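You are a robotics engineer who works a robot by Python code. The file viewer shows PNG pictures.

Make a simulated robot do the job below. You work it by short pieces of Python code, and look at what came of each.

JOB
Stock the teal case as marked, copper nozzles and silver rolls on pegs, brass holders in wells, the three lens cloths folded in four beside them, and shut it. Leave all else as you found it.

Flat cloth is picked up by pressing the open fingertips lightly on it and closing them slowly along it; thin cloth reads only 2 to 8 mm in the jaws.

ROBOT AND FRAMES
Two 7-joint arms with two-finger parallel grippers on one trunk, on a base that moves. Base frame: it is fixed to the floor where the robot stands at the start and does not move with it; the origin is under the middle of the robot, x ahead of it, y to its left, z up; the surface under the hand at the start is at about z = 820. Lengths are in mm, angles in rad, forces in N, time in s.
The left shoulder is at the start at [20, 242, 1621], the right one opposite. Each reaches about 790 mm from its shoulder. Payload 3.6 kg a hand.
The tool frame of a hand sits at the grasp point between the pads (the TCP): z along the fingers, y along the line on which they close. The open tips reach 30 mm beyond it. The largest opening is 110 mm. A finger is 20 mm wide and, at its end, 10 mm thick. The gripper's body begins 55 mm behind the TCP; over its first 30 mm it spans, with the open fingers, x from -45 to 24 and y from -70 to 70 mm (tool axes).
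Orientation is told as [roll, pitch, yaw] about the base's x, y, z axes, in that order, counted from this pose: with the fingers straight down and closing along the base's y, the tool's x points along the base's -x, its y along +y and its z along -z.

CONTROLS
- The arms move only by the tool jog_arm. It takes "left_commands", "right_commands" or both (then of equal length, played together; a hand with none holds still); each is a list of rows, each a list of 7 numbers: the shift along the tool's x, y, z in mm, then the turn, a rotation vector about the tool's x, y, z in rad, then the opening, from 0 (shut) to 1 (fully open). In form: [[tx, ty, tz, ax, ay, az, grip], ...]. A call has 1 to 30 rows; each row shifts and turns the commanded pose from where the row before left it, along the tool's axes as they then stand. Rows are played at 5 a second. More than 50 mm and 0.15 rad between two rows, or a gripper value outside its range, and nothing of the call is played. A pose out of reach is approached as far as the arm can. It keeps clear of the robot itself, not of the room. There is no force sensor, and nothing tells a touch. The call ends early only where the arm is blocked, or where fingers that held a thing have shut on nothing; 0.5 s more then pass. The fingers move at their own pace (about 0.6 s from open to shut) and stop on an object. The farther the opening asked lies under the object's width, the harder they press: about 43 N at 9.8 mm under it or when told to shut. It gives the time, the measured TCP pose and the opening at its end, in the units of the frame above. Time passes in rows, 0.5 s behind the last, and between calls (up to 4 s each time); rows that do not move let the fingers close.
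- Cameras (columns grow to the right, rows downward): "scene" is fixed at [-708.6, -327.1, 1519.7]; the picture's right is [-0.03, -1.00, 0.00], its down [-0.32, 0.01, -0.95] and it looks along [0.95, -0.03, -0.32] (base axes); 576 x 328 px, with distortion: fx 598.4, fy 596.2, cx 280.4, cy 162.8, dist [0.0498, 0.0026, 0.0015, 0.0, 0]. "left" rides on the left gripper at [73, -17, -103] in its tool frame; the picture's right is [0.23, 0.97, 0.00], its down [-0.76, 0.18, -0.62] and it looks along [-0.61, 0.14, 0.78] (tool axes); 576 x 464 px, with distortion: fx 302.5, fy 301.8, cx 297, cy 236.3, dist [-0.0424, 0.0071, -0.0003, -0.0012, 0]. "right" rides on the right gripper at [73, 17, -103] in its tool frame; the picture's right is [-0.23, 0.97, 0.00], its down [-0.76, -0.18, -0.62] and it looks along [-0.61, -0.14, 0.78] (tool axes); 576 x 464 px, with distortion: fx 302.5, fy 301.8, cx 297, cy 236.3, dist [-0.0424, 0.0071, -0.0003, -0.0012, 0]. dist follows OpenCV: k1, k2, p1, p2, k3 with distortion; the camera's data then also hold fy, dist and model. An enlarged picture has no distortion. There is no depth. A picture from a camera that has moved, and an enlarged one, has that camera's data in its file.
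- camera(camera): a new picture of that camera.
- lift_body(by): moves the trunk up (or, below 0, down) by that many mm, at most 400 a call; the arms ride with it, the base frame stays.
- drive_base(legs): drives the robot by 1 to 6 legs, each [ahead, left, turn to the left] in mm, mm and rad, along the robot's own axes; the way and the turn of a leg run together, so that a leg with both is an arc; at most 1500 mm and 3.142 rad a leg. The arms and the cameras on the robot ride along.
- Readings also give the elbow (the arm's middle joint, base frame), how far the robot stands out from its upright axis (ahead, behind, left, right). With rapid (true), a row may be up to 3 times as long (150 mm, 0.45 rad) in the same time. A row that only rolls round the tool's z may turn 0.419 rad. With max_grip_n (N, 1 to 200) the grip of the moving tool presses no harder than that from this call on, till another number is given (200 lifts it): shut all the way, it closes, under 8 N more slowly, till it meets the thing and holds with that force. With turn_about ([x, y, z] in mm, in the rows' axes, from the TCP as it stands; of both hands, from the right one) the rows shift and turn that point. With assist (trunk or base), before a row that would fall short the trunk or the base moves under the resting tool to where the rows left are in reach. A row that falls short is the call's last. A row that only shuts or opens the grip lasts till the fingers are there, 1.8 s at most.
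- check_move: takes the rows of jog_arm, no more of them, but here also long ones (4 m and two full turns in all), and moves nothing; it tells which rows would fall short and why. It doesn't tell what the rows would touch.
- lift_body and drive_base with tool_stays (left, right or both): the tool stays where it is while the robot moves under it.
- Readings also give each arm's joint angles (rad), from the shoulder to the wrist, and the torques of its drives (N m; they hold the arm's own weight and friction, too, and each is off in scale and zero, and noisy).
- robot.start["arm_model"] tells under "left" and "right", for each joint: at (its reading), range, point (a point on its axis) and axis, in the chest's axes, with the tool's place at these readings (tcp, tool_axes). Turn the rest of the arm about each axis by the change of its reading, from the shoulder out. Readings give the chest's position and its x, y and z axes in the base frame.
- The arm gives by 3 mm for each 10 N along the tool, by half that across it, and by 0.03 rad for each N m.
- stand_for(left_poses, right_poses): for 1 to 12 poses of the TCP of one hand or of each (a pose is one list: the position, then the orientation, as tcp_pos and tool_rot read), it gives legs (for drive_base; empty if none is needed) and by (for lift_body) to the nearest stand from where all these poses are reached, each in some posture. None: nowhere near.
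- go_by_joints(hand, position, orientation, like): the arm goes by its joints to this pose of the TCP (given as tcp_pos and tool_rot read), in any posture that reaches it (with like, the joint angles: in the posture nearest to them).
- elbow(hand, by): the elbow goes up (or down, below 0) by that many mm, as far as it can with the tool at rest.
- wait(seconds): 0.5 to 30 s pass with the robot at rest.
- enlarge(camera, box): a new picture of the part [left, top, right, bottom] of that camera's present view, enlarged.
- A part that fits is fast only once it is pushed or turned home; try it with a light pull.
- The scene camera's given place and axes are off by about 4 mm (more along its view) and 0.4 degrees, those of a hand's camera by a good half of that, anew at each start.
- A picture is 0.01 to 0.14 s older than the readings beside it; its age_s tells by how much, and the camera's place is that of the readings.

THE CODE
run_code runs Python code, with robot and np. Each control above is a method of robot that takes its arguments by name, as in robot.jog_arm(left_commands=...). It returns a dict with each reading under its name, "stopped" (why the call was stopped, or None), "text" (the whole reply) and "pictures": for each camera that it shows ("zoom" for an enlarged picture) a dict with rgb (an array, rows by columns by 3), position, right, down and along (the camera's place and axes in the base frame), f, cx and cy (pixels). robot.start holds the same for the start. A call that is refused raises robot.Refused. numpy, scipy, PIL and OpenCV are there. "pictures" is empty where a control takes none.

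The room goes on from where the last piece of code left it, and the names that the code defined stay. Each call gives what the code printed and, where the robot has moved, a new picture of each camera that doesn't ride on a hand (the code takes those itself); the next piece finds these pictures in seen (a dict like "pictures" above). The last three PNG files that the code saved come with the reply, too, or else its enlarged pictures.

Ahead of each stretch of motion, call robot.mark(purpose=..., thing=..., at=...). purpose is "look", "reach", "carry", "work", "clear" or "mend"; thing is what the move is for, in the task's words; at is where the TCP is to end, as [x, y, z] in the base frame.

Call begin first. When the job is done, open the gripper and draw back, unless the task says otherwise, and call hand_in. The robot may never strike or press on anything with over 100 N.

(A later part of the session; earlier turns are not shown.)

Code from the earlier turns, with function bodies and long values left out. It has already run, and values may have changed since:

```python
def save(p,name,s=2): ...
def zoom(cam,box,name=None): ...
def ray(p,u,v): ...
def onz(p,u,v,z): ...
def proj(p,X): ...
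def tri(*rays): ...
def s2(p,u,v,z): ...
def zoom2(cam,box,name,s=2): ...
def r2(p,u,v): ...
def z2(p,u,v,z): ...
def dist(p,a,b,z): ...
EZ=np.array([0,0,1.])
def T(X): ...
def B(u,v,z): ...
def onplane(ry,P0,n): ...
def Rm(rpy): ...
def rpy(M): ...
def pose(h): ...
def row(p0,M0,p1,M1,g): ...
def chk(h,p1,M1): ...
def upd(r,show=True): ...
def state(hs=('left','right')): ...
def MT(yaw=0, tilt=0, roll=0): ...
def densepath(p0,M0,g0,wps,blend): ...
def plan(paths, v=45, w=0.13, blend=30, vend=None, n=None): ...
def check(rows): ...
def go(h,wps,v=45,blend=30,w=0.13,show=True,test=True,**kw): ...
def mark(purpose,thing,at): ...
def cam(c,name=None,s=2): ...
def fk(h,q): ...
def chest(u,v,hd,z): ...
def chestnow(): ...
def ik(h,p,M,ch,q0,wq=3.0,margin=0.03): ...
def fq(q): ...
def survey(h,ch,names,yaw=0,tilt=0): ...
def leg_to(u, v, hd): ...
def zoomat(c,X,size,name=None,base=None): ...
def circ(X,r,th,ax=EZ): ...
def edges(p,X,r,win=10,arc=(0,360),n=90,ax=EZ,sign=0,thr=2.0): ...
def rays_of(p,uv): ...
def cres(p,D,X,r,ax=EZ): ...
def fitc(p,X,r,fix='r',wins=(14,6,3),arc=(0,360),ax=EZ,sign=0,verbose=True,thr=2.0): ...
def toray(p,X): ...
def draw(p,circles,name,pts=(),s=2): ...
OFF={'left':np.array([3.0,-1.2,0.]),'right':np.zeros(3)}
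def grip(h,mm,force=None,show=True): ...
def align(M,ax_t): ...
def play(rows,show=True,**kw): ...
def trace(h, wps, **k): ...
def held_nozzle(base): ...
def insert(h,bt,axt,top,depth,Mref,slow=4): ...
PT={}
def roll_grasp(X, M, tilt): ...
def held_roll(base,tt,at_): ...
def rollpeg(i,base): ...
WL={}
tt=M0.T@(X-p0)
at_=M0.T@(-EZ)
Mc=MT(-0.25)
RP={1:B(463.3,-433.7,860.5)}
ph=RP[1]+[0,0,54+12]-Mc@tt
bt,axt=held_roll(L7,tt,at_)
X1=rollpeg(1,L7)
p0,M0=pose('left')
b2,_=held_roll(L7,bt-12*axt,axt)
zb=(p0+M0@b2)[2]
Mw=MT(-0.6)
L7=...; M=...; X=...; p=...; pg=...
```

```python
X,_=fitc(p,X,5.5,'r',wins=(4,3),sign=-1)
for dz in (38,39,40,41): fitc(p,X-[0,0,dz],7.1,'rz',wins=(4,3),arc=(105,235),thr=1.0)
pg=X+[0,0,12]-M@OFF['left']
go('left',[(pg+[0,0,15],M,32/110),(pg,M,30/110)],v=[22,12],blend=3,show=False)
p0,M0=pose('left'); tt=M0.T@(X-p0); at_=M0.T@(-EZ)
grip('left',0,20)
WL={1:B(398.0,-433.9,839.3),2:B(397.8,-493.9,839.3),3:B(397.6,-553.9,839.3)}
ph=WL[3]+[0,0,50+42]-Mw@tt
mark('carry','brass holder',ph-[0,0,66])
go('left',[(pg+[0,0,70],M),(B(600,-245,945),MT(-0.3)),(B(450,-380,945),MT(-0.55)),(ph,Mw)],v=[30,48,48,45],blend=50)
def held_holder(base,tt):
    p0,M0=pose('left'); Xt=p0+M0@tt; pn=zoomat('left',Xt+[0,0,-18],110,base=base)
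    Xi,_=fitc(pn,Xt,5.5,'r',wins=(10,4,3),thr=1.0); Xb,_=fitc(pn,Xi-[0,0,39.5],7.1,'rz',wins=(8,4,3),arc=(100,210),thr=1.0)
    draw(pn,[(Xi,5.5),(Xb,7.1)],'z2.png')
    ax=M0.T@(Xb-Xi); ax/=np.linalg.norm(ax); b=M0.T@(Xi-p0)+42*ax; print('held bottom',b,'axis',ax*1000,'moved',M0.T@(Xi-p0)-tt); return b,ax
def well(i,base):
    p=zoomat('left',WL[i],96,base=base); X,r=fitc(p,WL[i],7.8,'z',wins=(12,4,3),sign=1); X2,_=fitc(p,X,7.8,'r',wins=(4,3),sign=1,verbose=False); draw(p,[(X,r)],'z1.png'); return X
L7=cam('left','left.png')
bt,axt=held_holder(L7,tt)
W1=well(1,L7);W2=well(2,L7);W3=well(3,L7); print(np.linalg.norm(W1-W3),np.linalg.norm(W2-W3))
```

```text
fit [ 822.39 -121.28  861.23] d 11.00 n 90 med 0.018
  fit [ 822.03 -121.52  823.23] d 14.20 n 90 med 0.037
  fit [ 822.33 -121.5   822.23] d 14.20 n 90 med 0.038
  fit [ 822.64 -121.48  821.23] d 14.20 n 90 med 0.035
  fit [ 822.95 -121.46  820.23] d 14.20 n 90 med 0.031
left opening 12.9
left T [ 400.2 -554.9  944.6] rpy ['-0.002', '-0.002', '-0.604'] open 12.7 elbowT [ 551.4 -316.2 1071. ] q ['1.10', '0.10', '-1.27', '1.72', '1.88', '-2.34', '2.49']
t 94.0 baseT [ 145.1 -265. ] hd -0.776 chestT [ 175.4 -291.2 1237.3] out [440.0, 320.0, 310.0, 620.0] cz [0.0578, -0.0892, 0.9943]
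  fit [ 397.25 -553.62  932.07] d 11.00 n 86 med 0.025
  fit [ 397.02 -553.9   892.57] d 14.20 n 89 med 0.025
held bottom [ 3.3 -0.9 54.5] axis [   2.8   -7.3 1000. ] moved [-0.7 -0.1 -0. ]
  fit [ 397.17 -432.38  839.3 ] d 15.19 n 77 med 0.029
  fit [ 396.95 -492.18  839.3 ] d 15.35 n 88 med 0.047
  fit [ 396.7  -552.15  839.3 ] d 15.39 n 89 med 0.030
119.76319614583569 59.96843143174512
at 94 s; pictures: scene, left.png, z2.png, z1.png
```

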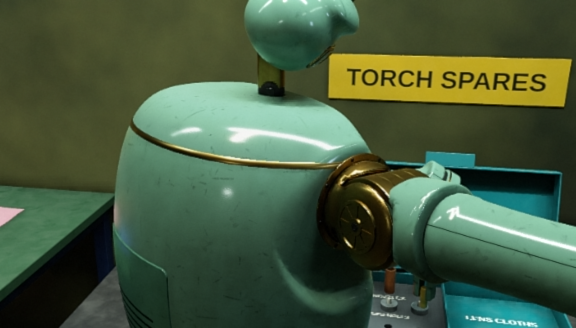

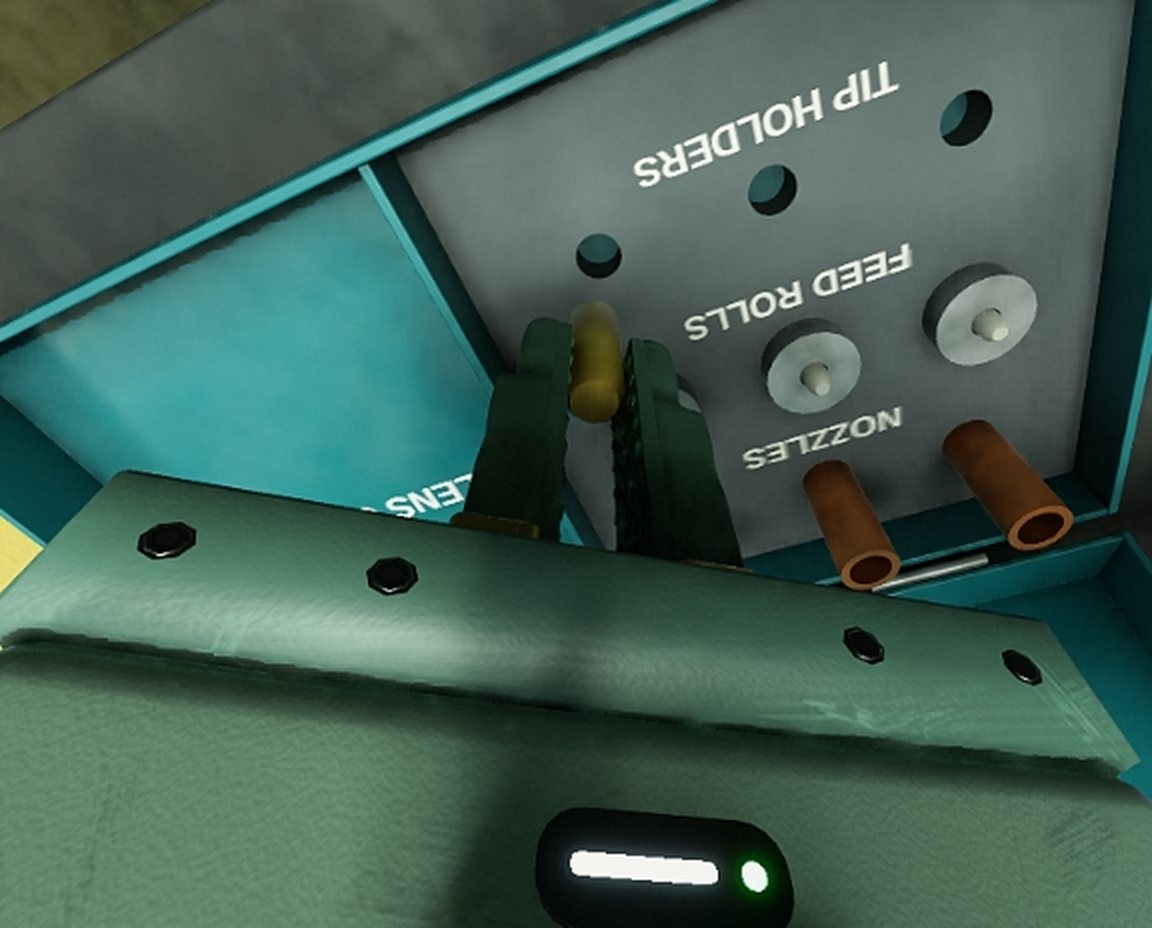

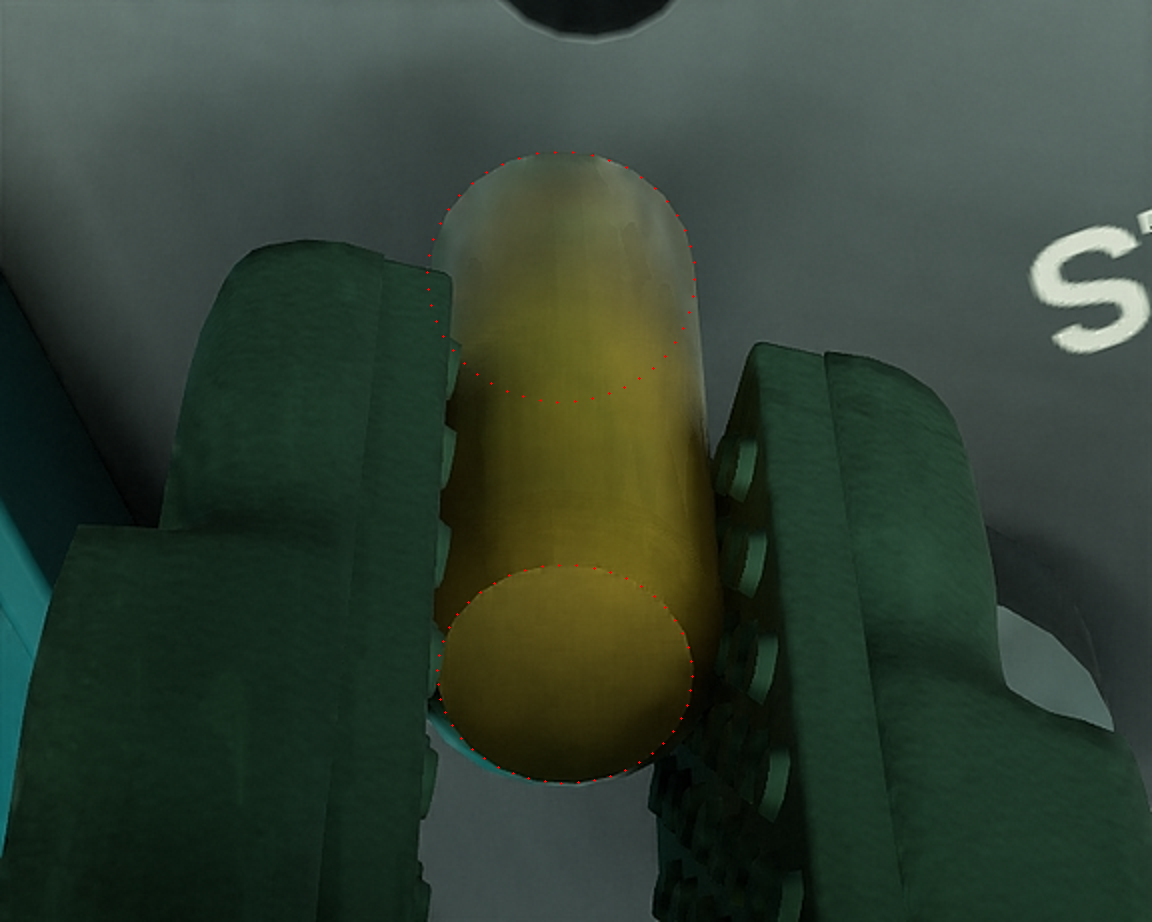

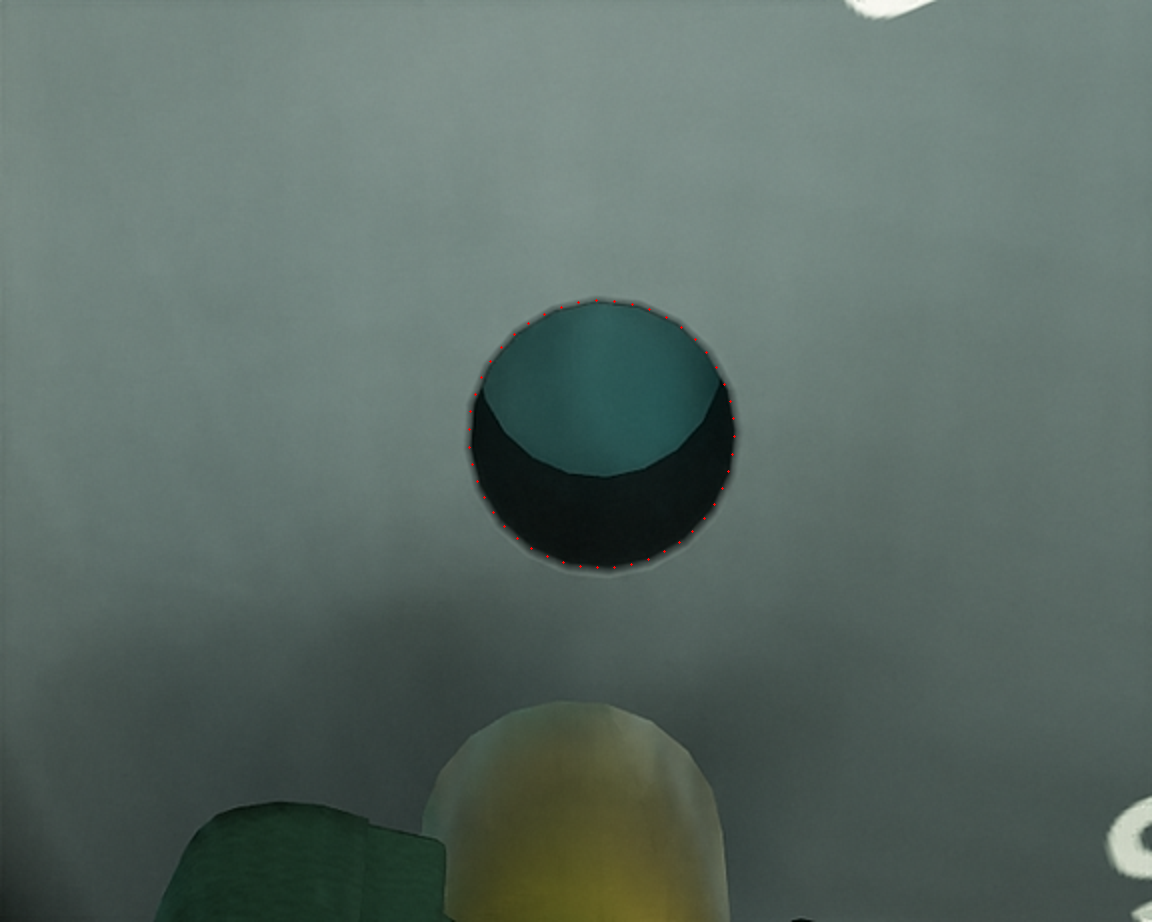

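```python
pw=zoomat('left',WL[3],96,base=L7)
o,d=r2(pw,604,476); dh=np.r_[d[:2],0]/np.linalg.norm(d[:2]); Pf=W3+7.7*dh; zf=onplane((o,d),Pf,dh)[2]; print('well floor',zf)
dep=float(np.clip(839.3-zf,14,18))
insert('left',bt,axt,W3,dep+0.3,Mw,slow=3.5)
p0,M0=pose('left'); L7=cam('left','left.png'); held_holder(L7,bt-42*axt)
```

```text
well floor 823.686415236523
left T [ 400.9 -553.8  878. ] rpy ['0.007', '-0.005', '-0.595'] open 12.7 elbowT [ 526.9 -297.1 1028.1] q ['0.93', '0.09', '-1.25', '1.63', '1.61', '-2.24', '2.31']
t 95.8 baseT [ 145.1 -265. ] hd -0.776 chestT [ 175.2 -291.2 1237.3] out [440.0, 320.0, 310.0, 620.0] cz [0.0576, -0.0892, 0.9943]
part bottom [ 398.1 -552.6  823.5] aim [ 396.7 -552.1  823.4]
  fit [ 397.89 -552.65  865.46] d 11.00 n 83 med 0.026
  fit [ 397.94 -552.56  825.96] d 14.20 n 53 med 0.080
held bottom [ 3.4 -1.  54.5] axis [   5.2   -4.4 1000. ] moved [ 0.  -0.2 -0. ]
at 96 s; pictures: scene, left.png, z2.png
```

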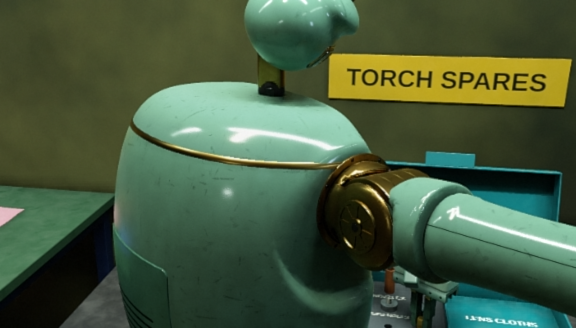

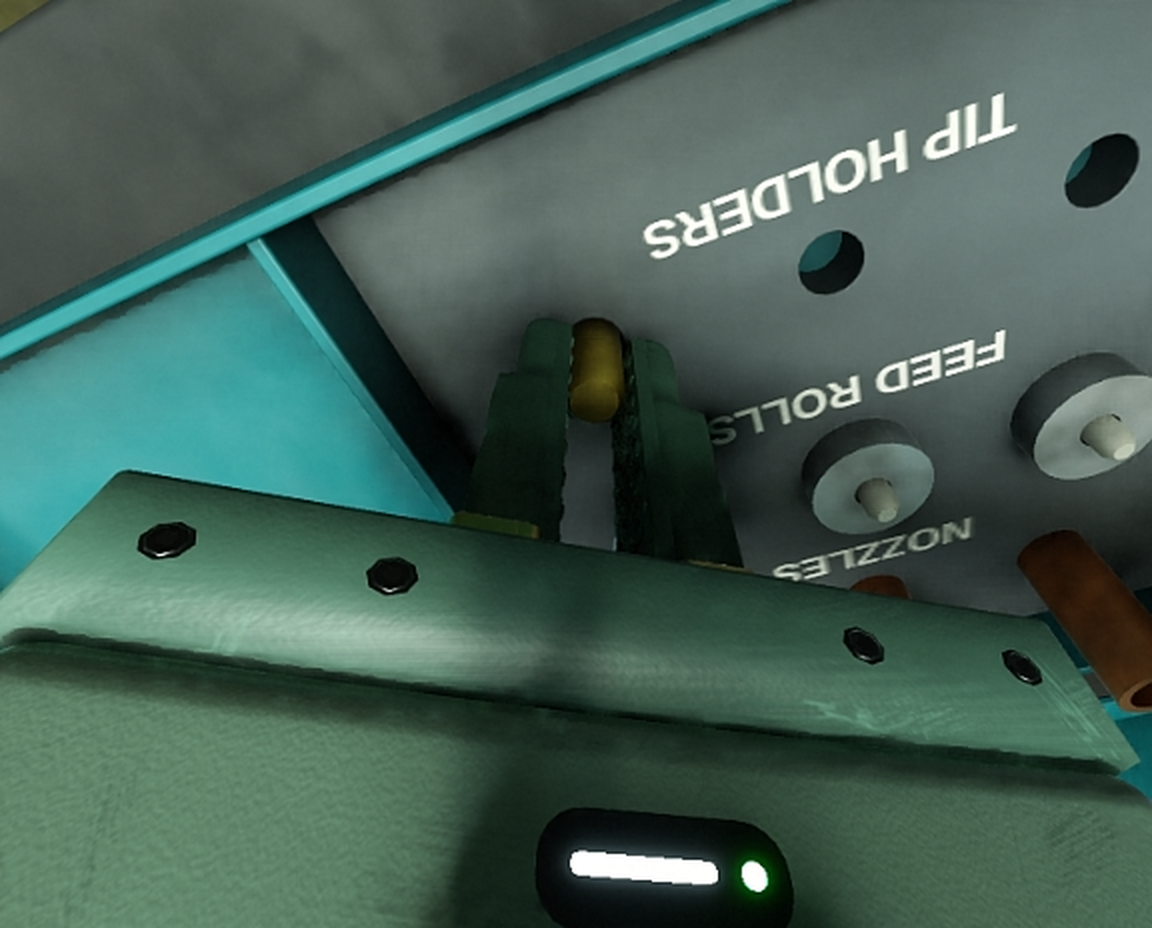

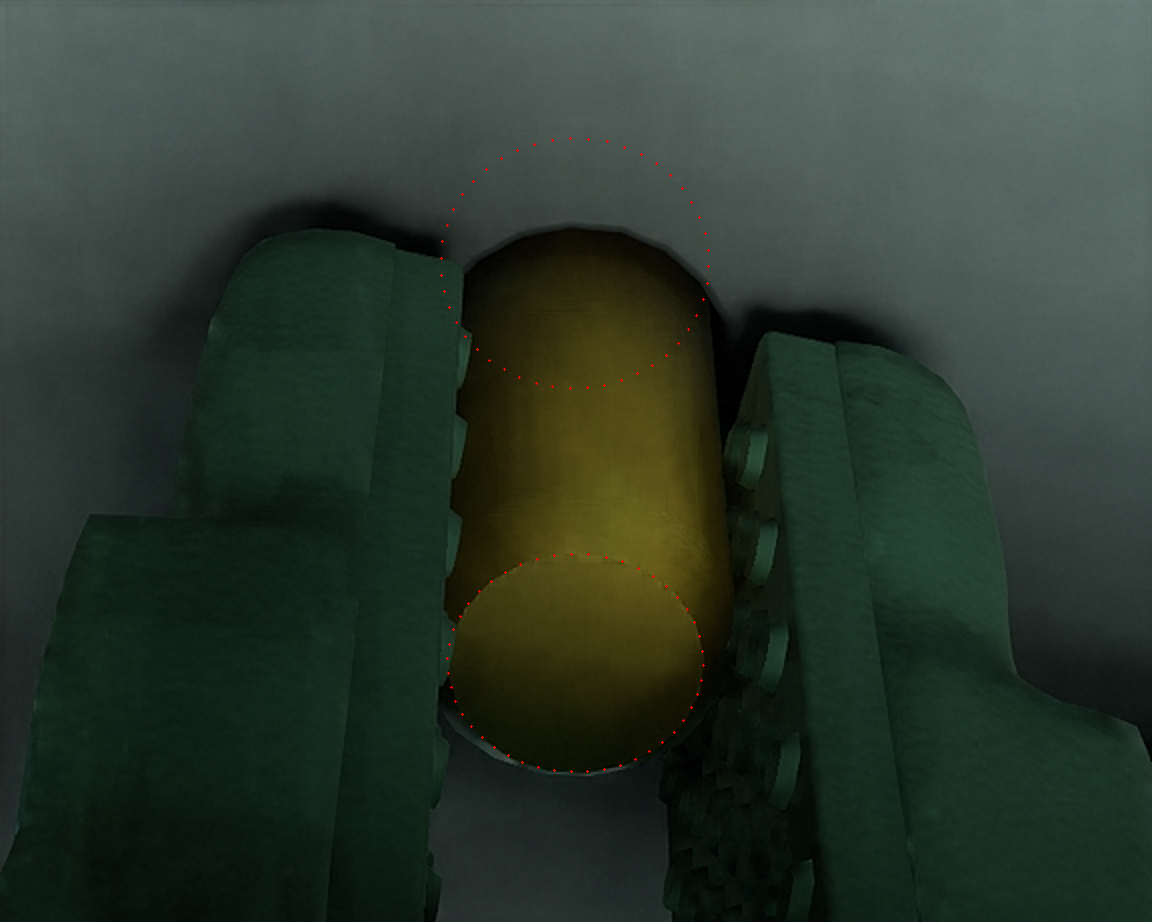

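```python
def to_holder(k,yaw):
    global M,X,L7
    p0,M0=pose('left')
    mark('clear','brass holder',p0+[0,0,55])
    grip('left',28,show=False)
    M=MT(yaw); pg=PT[k]+[0,0,12]-M@OFF['left']
    mark('reach','brass holder',pg)
    wp=[(p0+[0,0,55],Mw,28/110),(B(455,-375,938),MT(-0.55),32/110),(B(585,-200,935),MT(-0.35),36/110),(pg+[0,0,52],M,36/110)]
    go('left',wp,v=[28,48,48,48],blend=50)
    L7=cam('left','left.png')
    p=zoomat('left',PT[k]-[0,0,15],110,base=L7); X,r=fitc(p,PT[k]+[0,0,1],5.5,'z',wins=(25,8,3),sign=-1); X,r=fitc(p,X,5.5,'r',wins=(4,3),sign=-1); draw(p,[(X,r),(X-[0,0,39.5],7.1)],'z1.png')
to_holder('H2',-0.1)
```

```text
left T [590.4  26.2 927. ] rpy ['0.007', '-0.004', '-0.100'] open 36.8 elbowT [ 514.4   91.4 1389.1] q ['0.41', '2.20', '-1.51', '2.29', '1.48', '-0.42', '1.03']
t 100.1 baseT [ 145.1 -265. ] hd -0.776 chestT [ 175.3 -291.1 1236.2] out [350.0, 320.0, 580.0, 620.0] cz [0.0581, -0.0897, 0.9943]
  fit [586.58  23.84 861.  ] d 10.90 n 90 med 0.019
  fit [587.19  23.91 859.53] d 11.00 n 90 med 0.019
at 100 s; pictures: scene, left.png, z1.png
```

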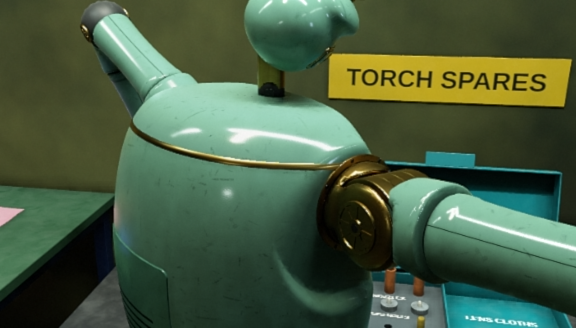

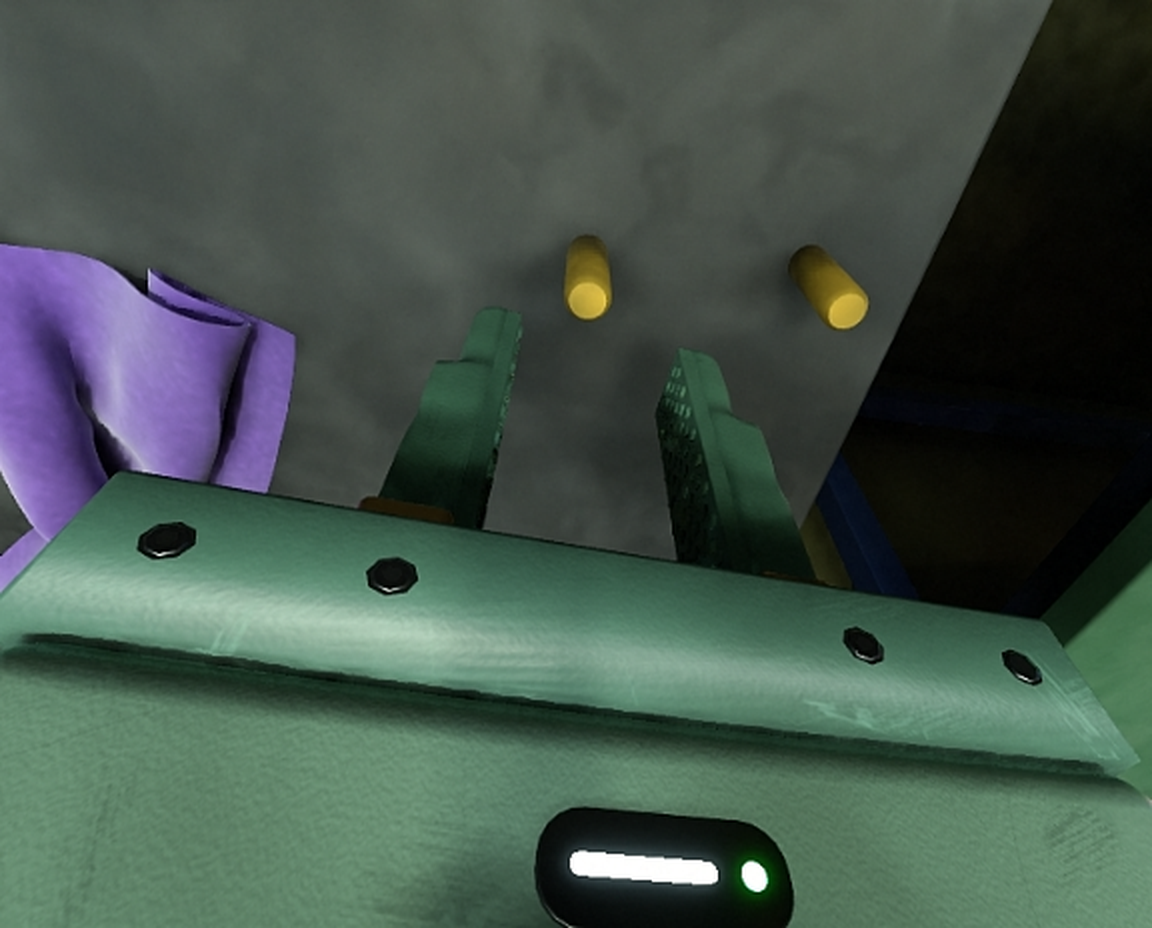

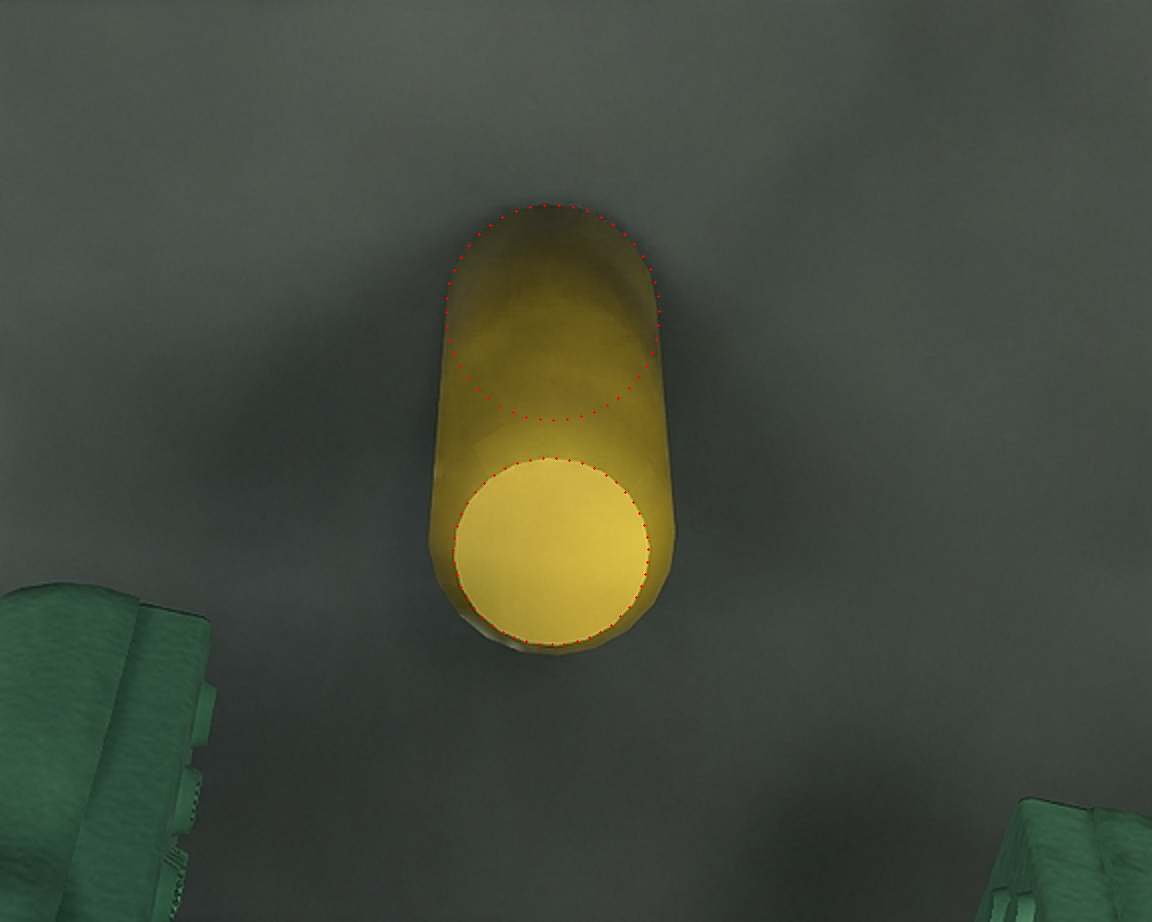

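```python
def carry_holder(i):
    global tt,bt,axt,L7,Wc
    pg=X+[0,0,12.3]-M@OFF['left']
    go('left',[(pg+[0,0,15],M,32/110),(pg,M,30/110)],v=[22,12],blend=3,show=False)
    p0,M0=pose('left'); tt=M0.T@(X-p0)
    grip('left',0,20)
    ph=WL[i]+[0,0,36+42]-Mw@tt
    mark('carry','brass holder',ph-[0,0,52])
    go('left',[(pg+[0,0,62],M),(B(588,-200,938),MT(-0.35)),(B(470,-350,938),MT(-0.55)),(ph,Mw)],v=[30,48,48,45],blend=50)
    L7=cam('left','left.png')
    bt,axt=held_holder(L7,tt)
    p=zoomat('left',WL[i],96,base=L7); Wc,r=fitc(p,WL[i],7.7,'z',wins=(14,4,3),sign=1); draw(p,[(Wc,r)],'z1.png')
p=zoomat('left',PT['H1'],110,base=L7); PT['H1'],_=fitc(p,PT['H1'],5.5,'z',wins=(25,8,3),sign=-1)
WL={1:B(397.8,-433.0,839.3),2:B(397.6,-492.6,839.3),3:B(397.4,-552.4,839.3)}
carry_holder(2)
```

```text
fit [580.03 100.83 860.  ] d 10.97 n 87 med 0.021
left opening 12.9
left T [ 399.3 -492.7  929.4] rpy ['-0.003', '0.000', '-0.603'] open 12.9 elbowT [ 574.  -270.1 1054. ] q ['1.03', '0.26', '-1.31', '1.98', '1.88', '-2.35', '2.60']
t 106.6 baseT [ 145.1 -265. ] hd -0.776 chestT [ 175.2 -291.2 1237.3] out [400.0, 320.0, 360.0, 620.0] cz [0.0577, -0.0893, 0.9943]
  fit [ 397.17 -491.75  917.44] d 11.00 n 85 med 0.027
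  fit [ 397.08 -492.03  877.94] d 14.20 n 90 med 0.031
held bottom [ 2.2 -0.6 54. ] axis [  -2.3   -4.1 1000. ] moved [-0.7  0.7 -0.2]
  fit [ 397.45 -492.64  839.3 ] d 15.42 n 90 med 0.073
at 107 s; pictures: scene, left.png, z2.png, z1.png
```

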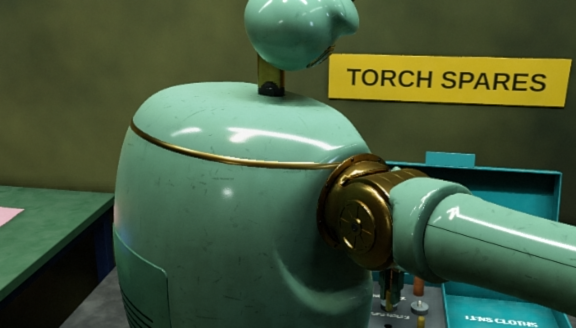

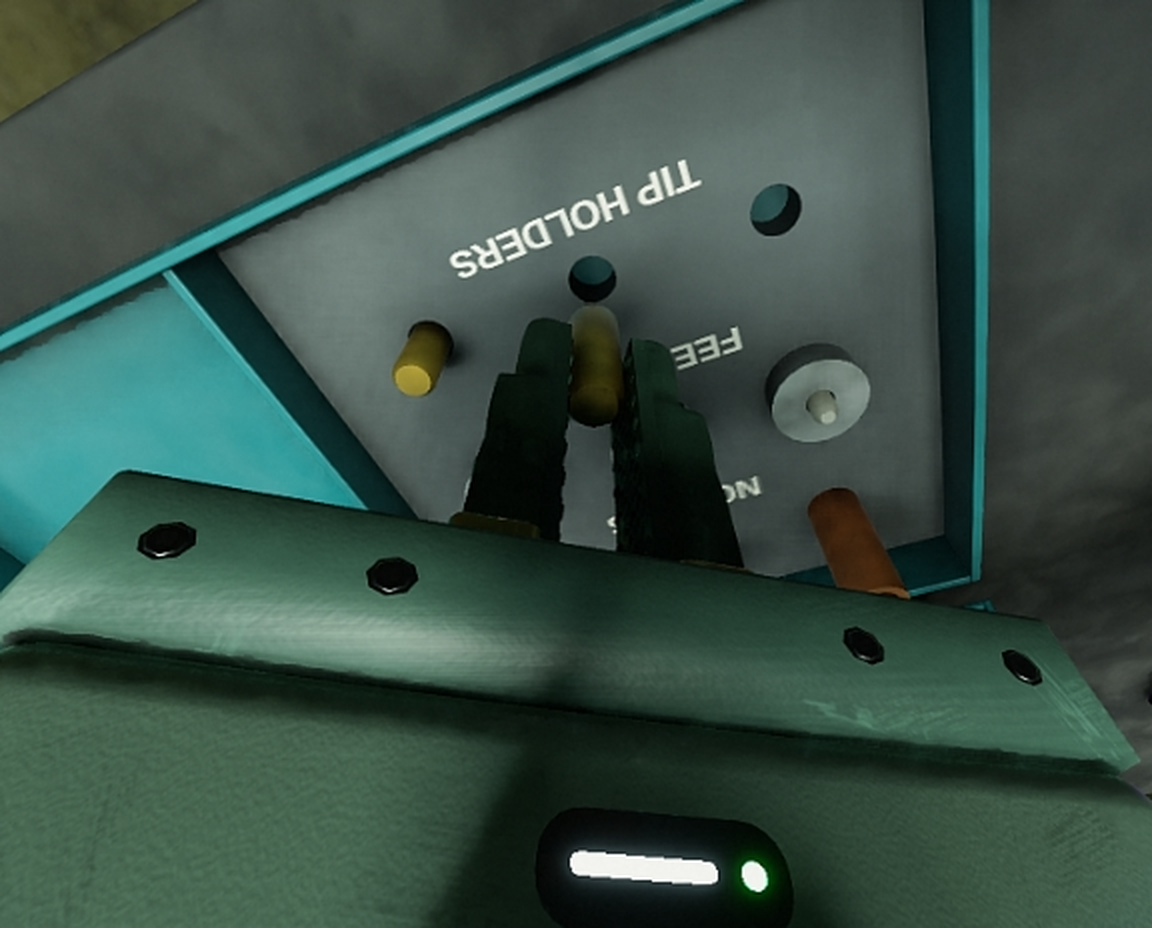

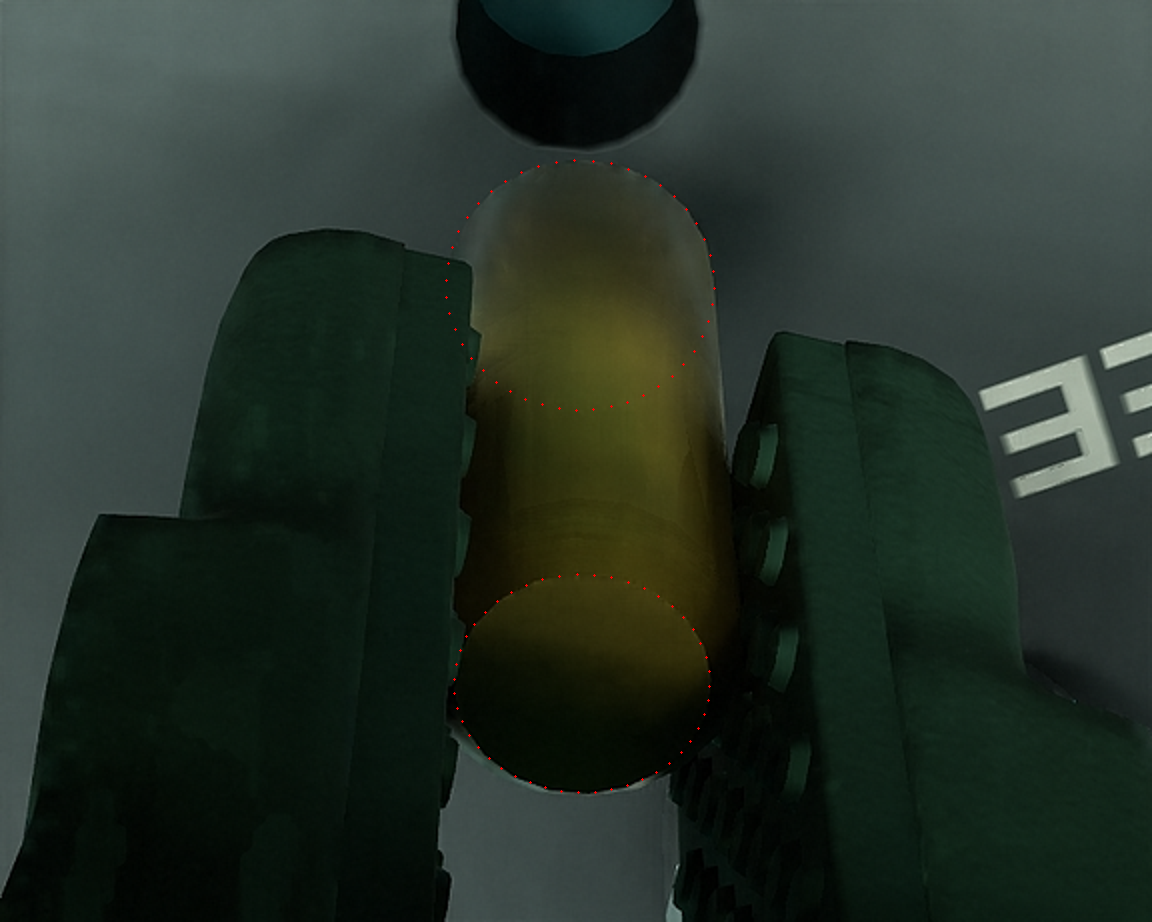

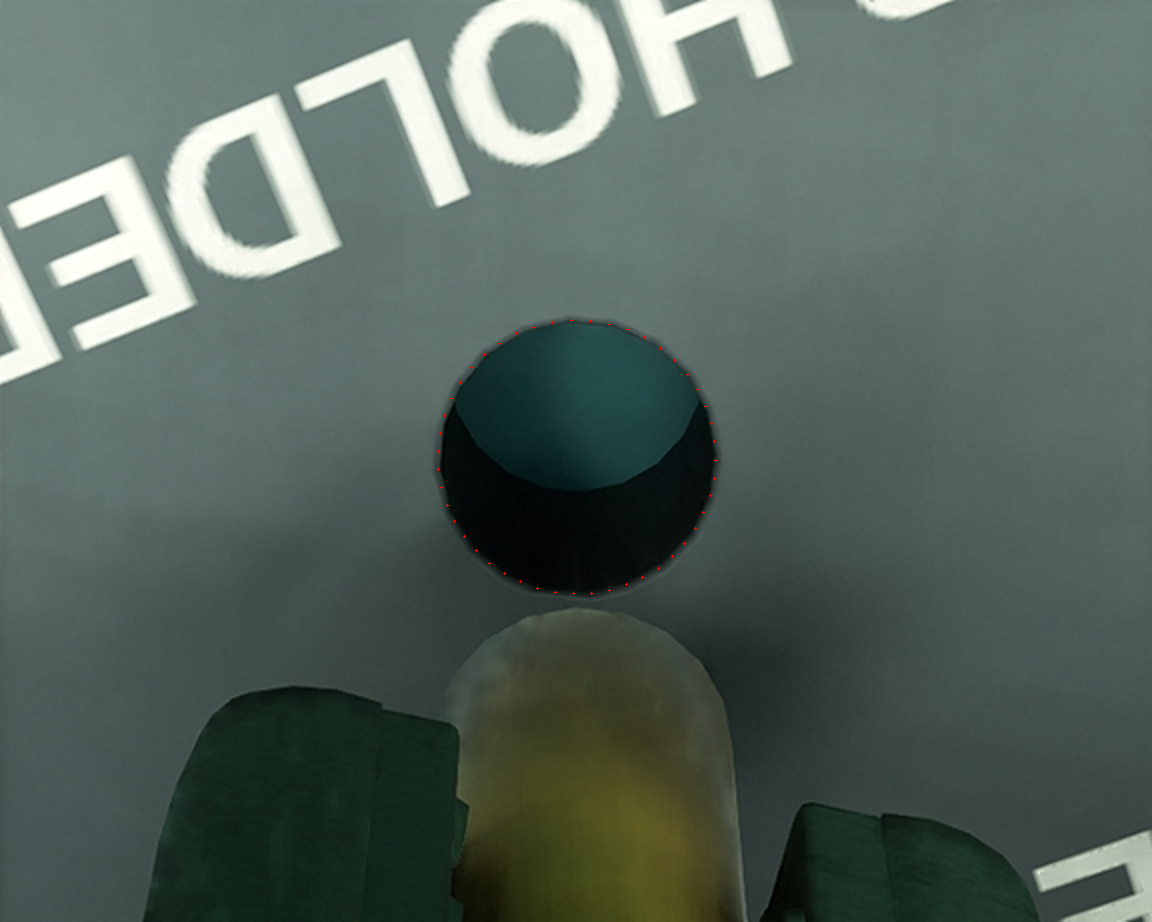

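```python
Xh=B(397.6,-552.5,865); p=zoomat('left',Xh,96,base=L7); fitc(p,Xh,5.5,'r',wins=(14,4,3),sign=-1)
insert('left',bt,axt,Wc,16.2,Mw,slow=3.5)
p0,M0=pose('left'); L7=cam('left'); Xt=p0+M0@(bt-42*axt); p=zoomat('left',Xt+[0,0,-12],110,'z2.png',base=L7); Xi,_=fitc(p,Xt,5.5,'r',wins=(10,4,3),thr=1.0)
if Xi[2]<867.5 and abs(T(p0)[2]-877.5)<2.5: to_holder('H1',-0.1)
```

```text
fit [ 398.09 -553.15  865.55] d 11.00 n 90 med 0.020
left T [ 400.5 -493.5  877.1] rpy ['0.005', '0.005', '-0.601'] open 12.9 elbowT [ 550.5 -251.8 1018.1] q ['0.87', '0.25', '-1.28', '1.88', '1.67', '-2.29', '2.43']
t 108.4 baseT [ 145.1 -265. ] hd -0.776 chestT [ 175.1 -291.2 1237.2] out [400.0, 320.0, 350.0, 620.0] cz [0.0577, -0.0893, 0.9943]
part bottom [ 398.3 -492.3  823.2] aim [ 397.4 -492.6  823.1]
  fit [ 398.17 -492.42  865.14] d 11.00 n 85 med 0.026
left T [581.6 102.  925.8] rpy ['0.002', '-0.002', '-0.098'] open 36.8 elbowT [ 489.7  105.3 1391. ] q ['0.52', '2.25', '-1.76', '2.12', '1.94', '-0.32', '0.34']
t 112.8 baseT [ 145.1 -265. ] hd -0.776 chestT [ 175.6 -291.2 1236.6] out [350.0, 320.0, 620.0, 620.0] cz [0.0579, -0.0896, 0.9943]
  fit [579.84 100.   861.  ] d 10.90 n 90 med 0.016
  fit [580.5  100.08 859.48] d 11.00 n 90 med 0.017
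at 113 s; pictures: scene, z2.png, left.png, z1.png
```

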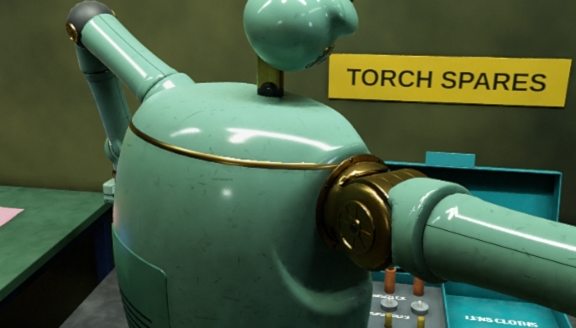

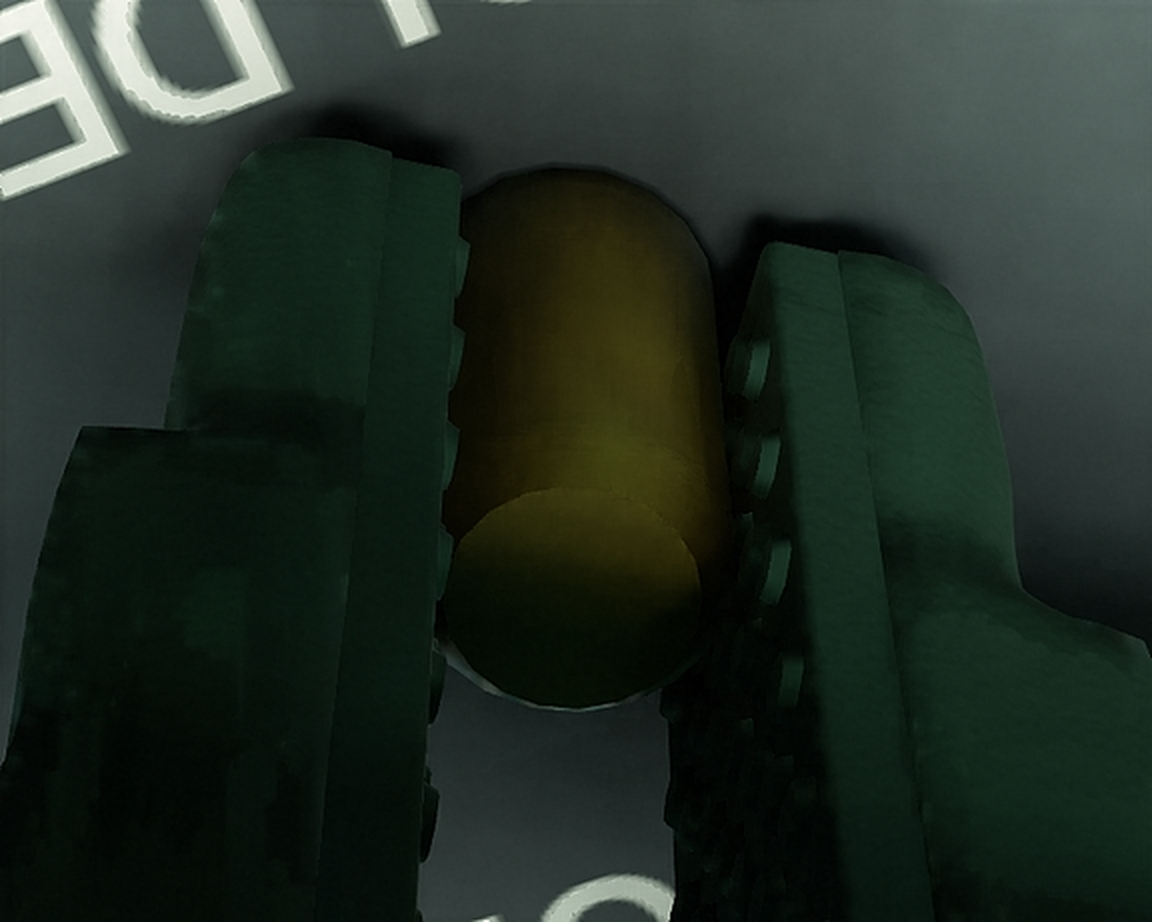

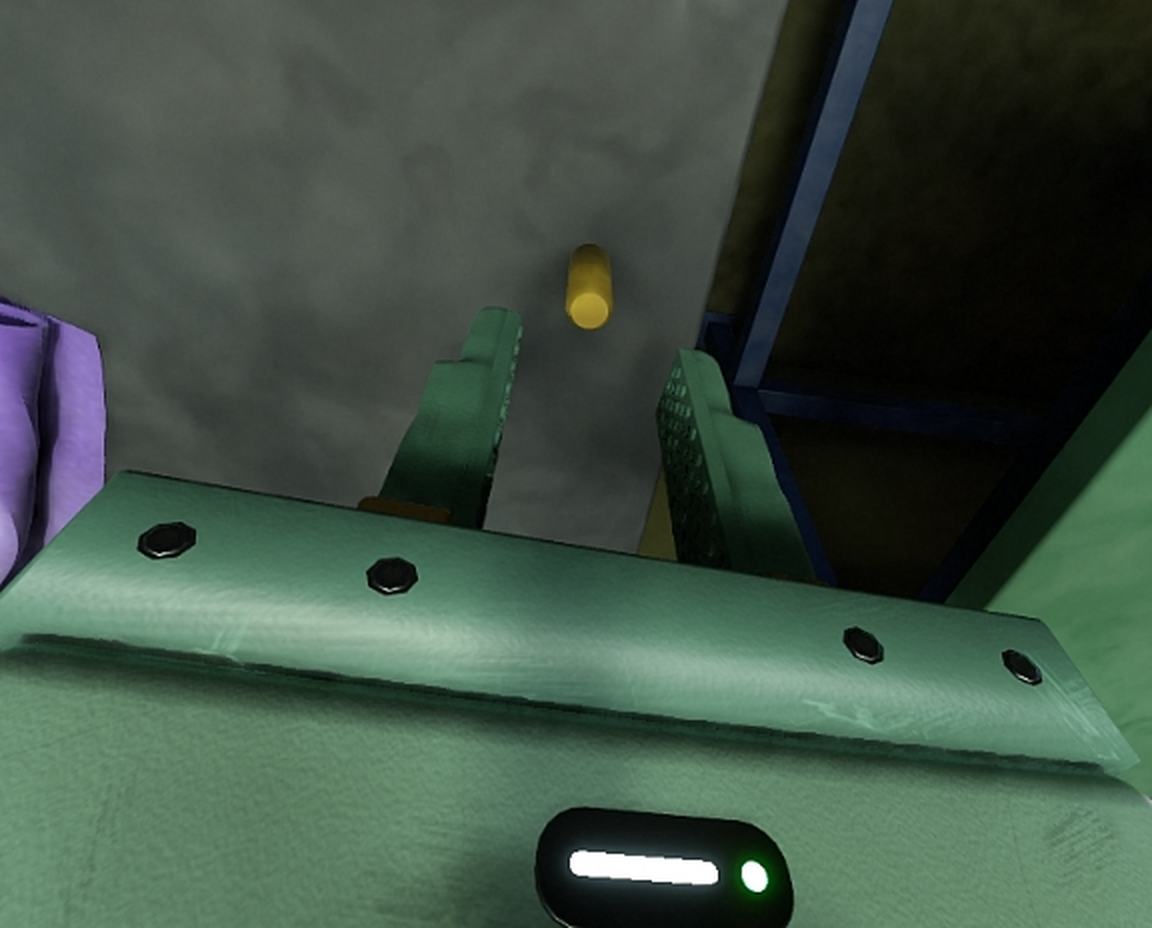

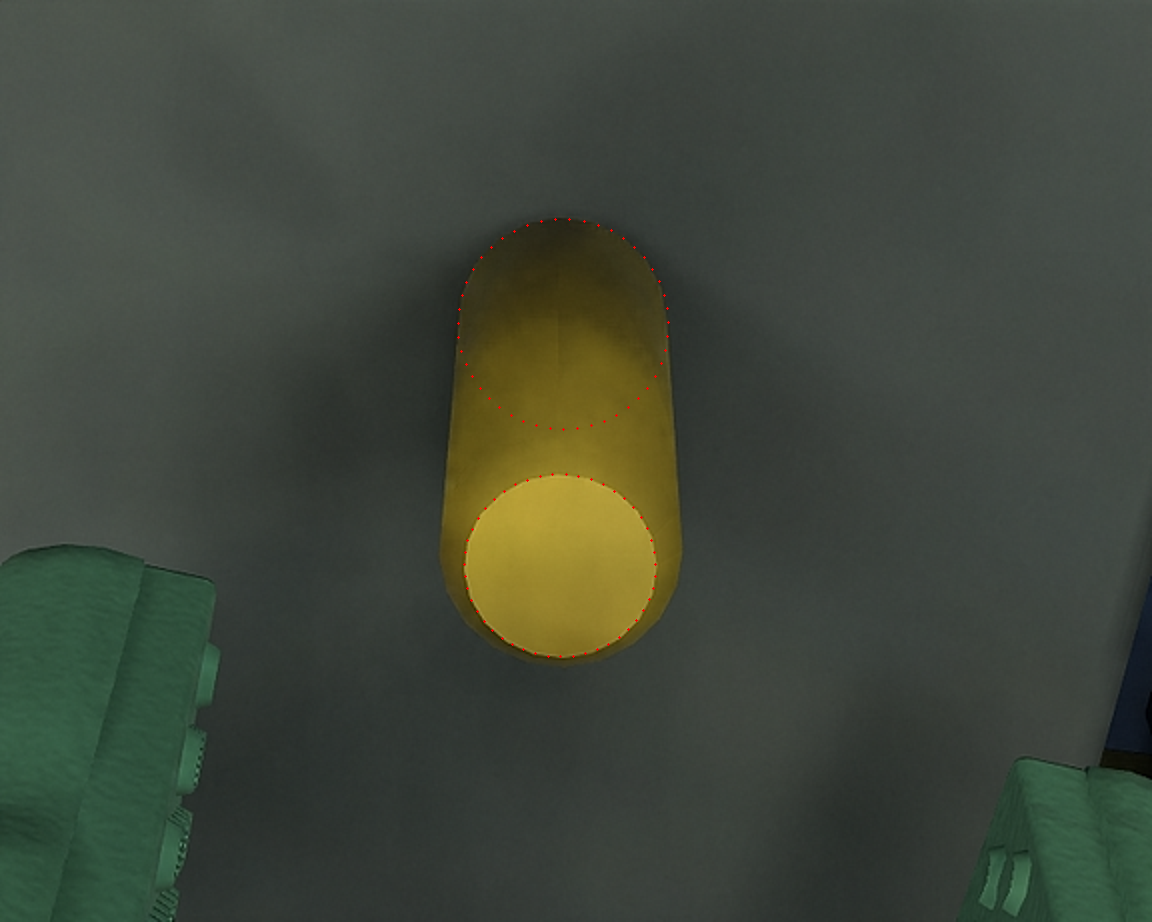

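```python
carry_holder(1)
```

```text
left opening 12.9
left T [ 401.5 -434.9  928.2] rpy ['-0.000', '0.002', '-0.593'] open 12.9 elbowT [ 598.3 -231.2 1058.9] q ['1.03', '0.41', '-1.38', '2.19', '1.88', '-2.31', '2.68']
t 119.2 baseT [ 145.1 -265. ] hd -0.776 chestT [ 175.7 -291.1 1236.9] out [380.0, 320.0, 400.0, 620.0] cz [0.0579, -0.0893, 0.9943]
  fit [ 397.62 -432.88  916.27] d 11.00 n 85 med 0.023
  fit [ 397.37 -432.87  876.77] d 14.20 n 76 med 0.039
held bottom [ 4.4 -0.6 53.9] axis [   3.2   -3.3 1000. ] moved [0.8 0.4 0.6]
  fit [ 397.21 -433.39  839.3 ] d 15.37 n 86 med 0.054
at 119 s; pictures: scene, left.png, z2.png, z1.png
```

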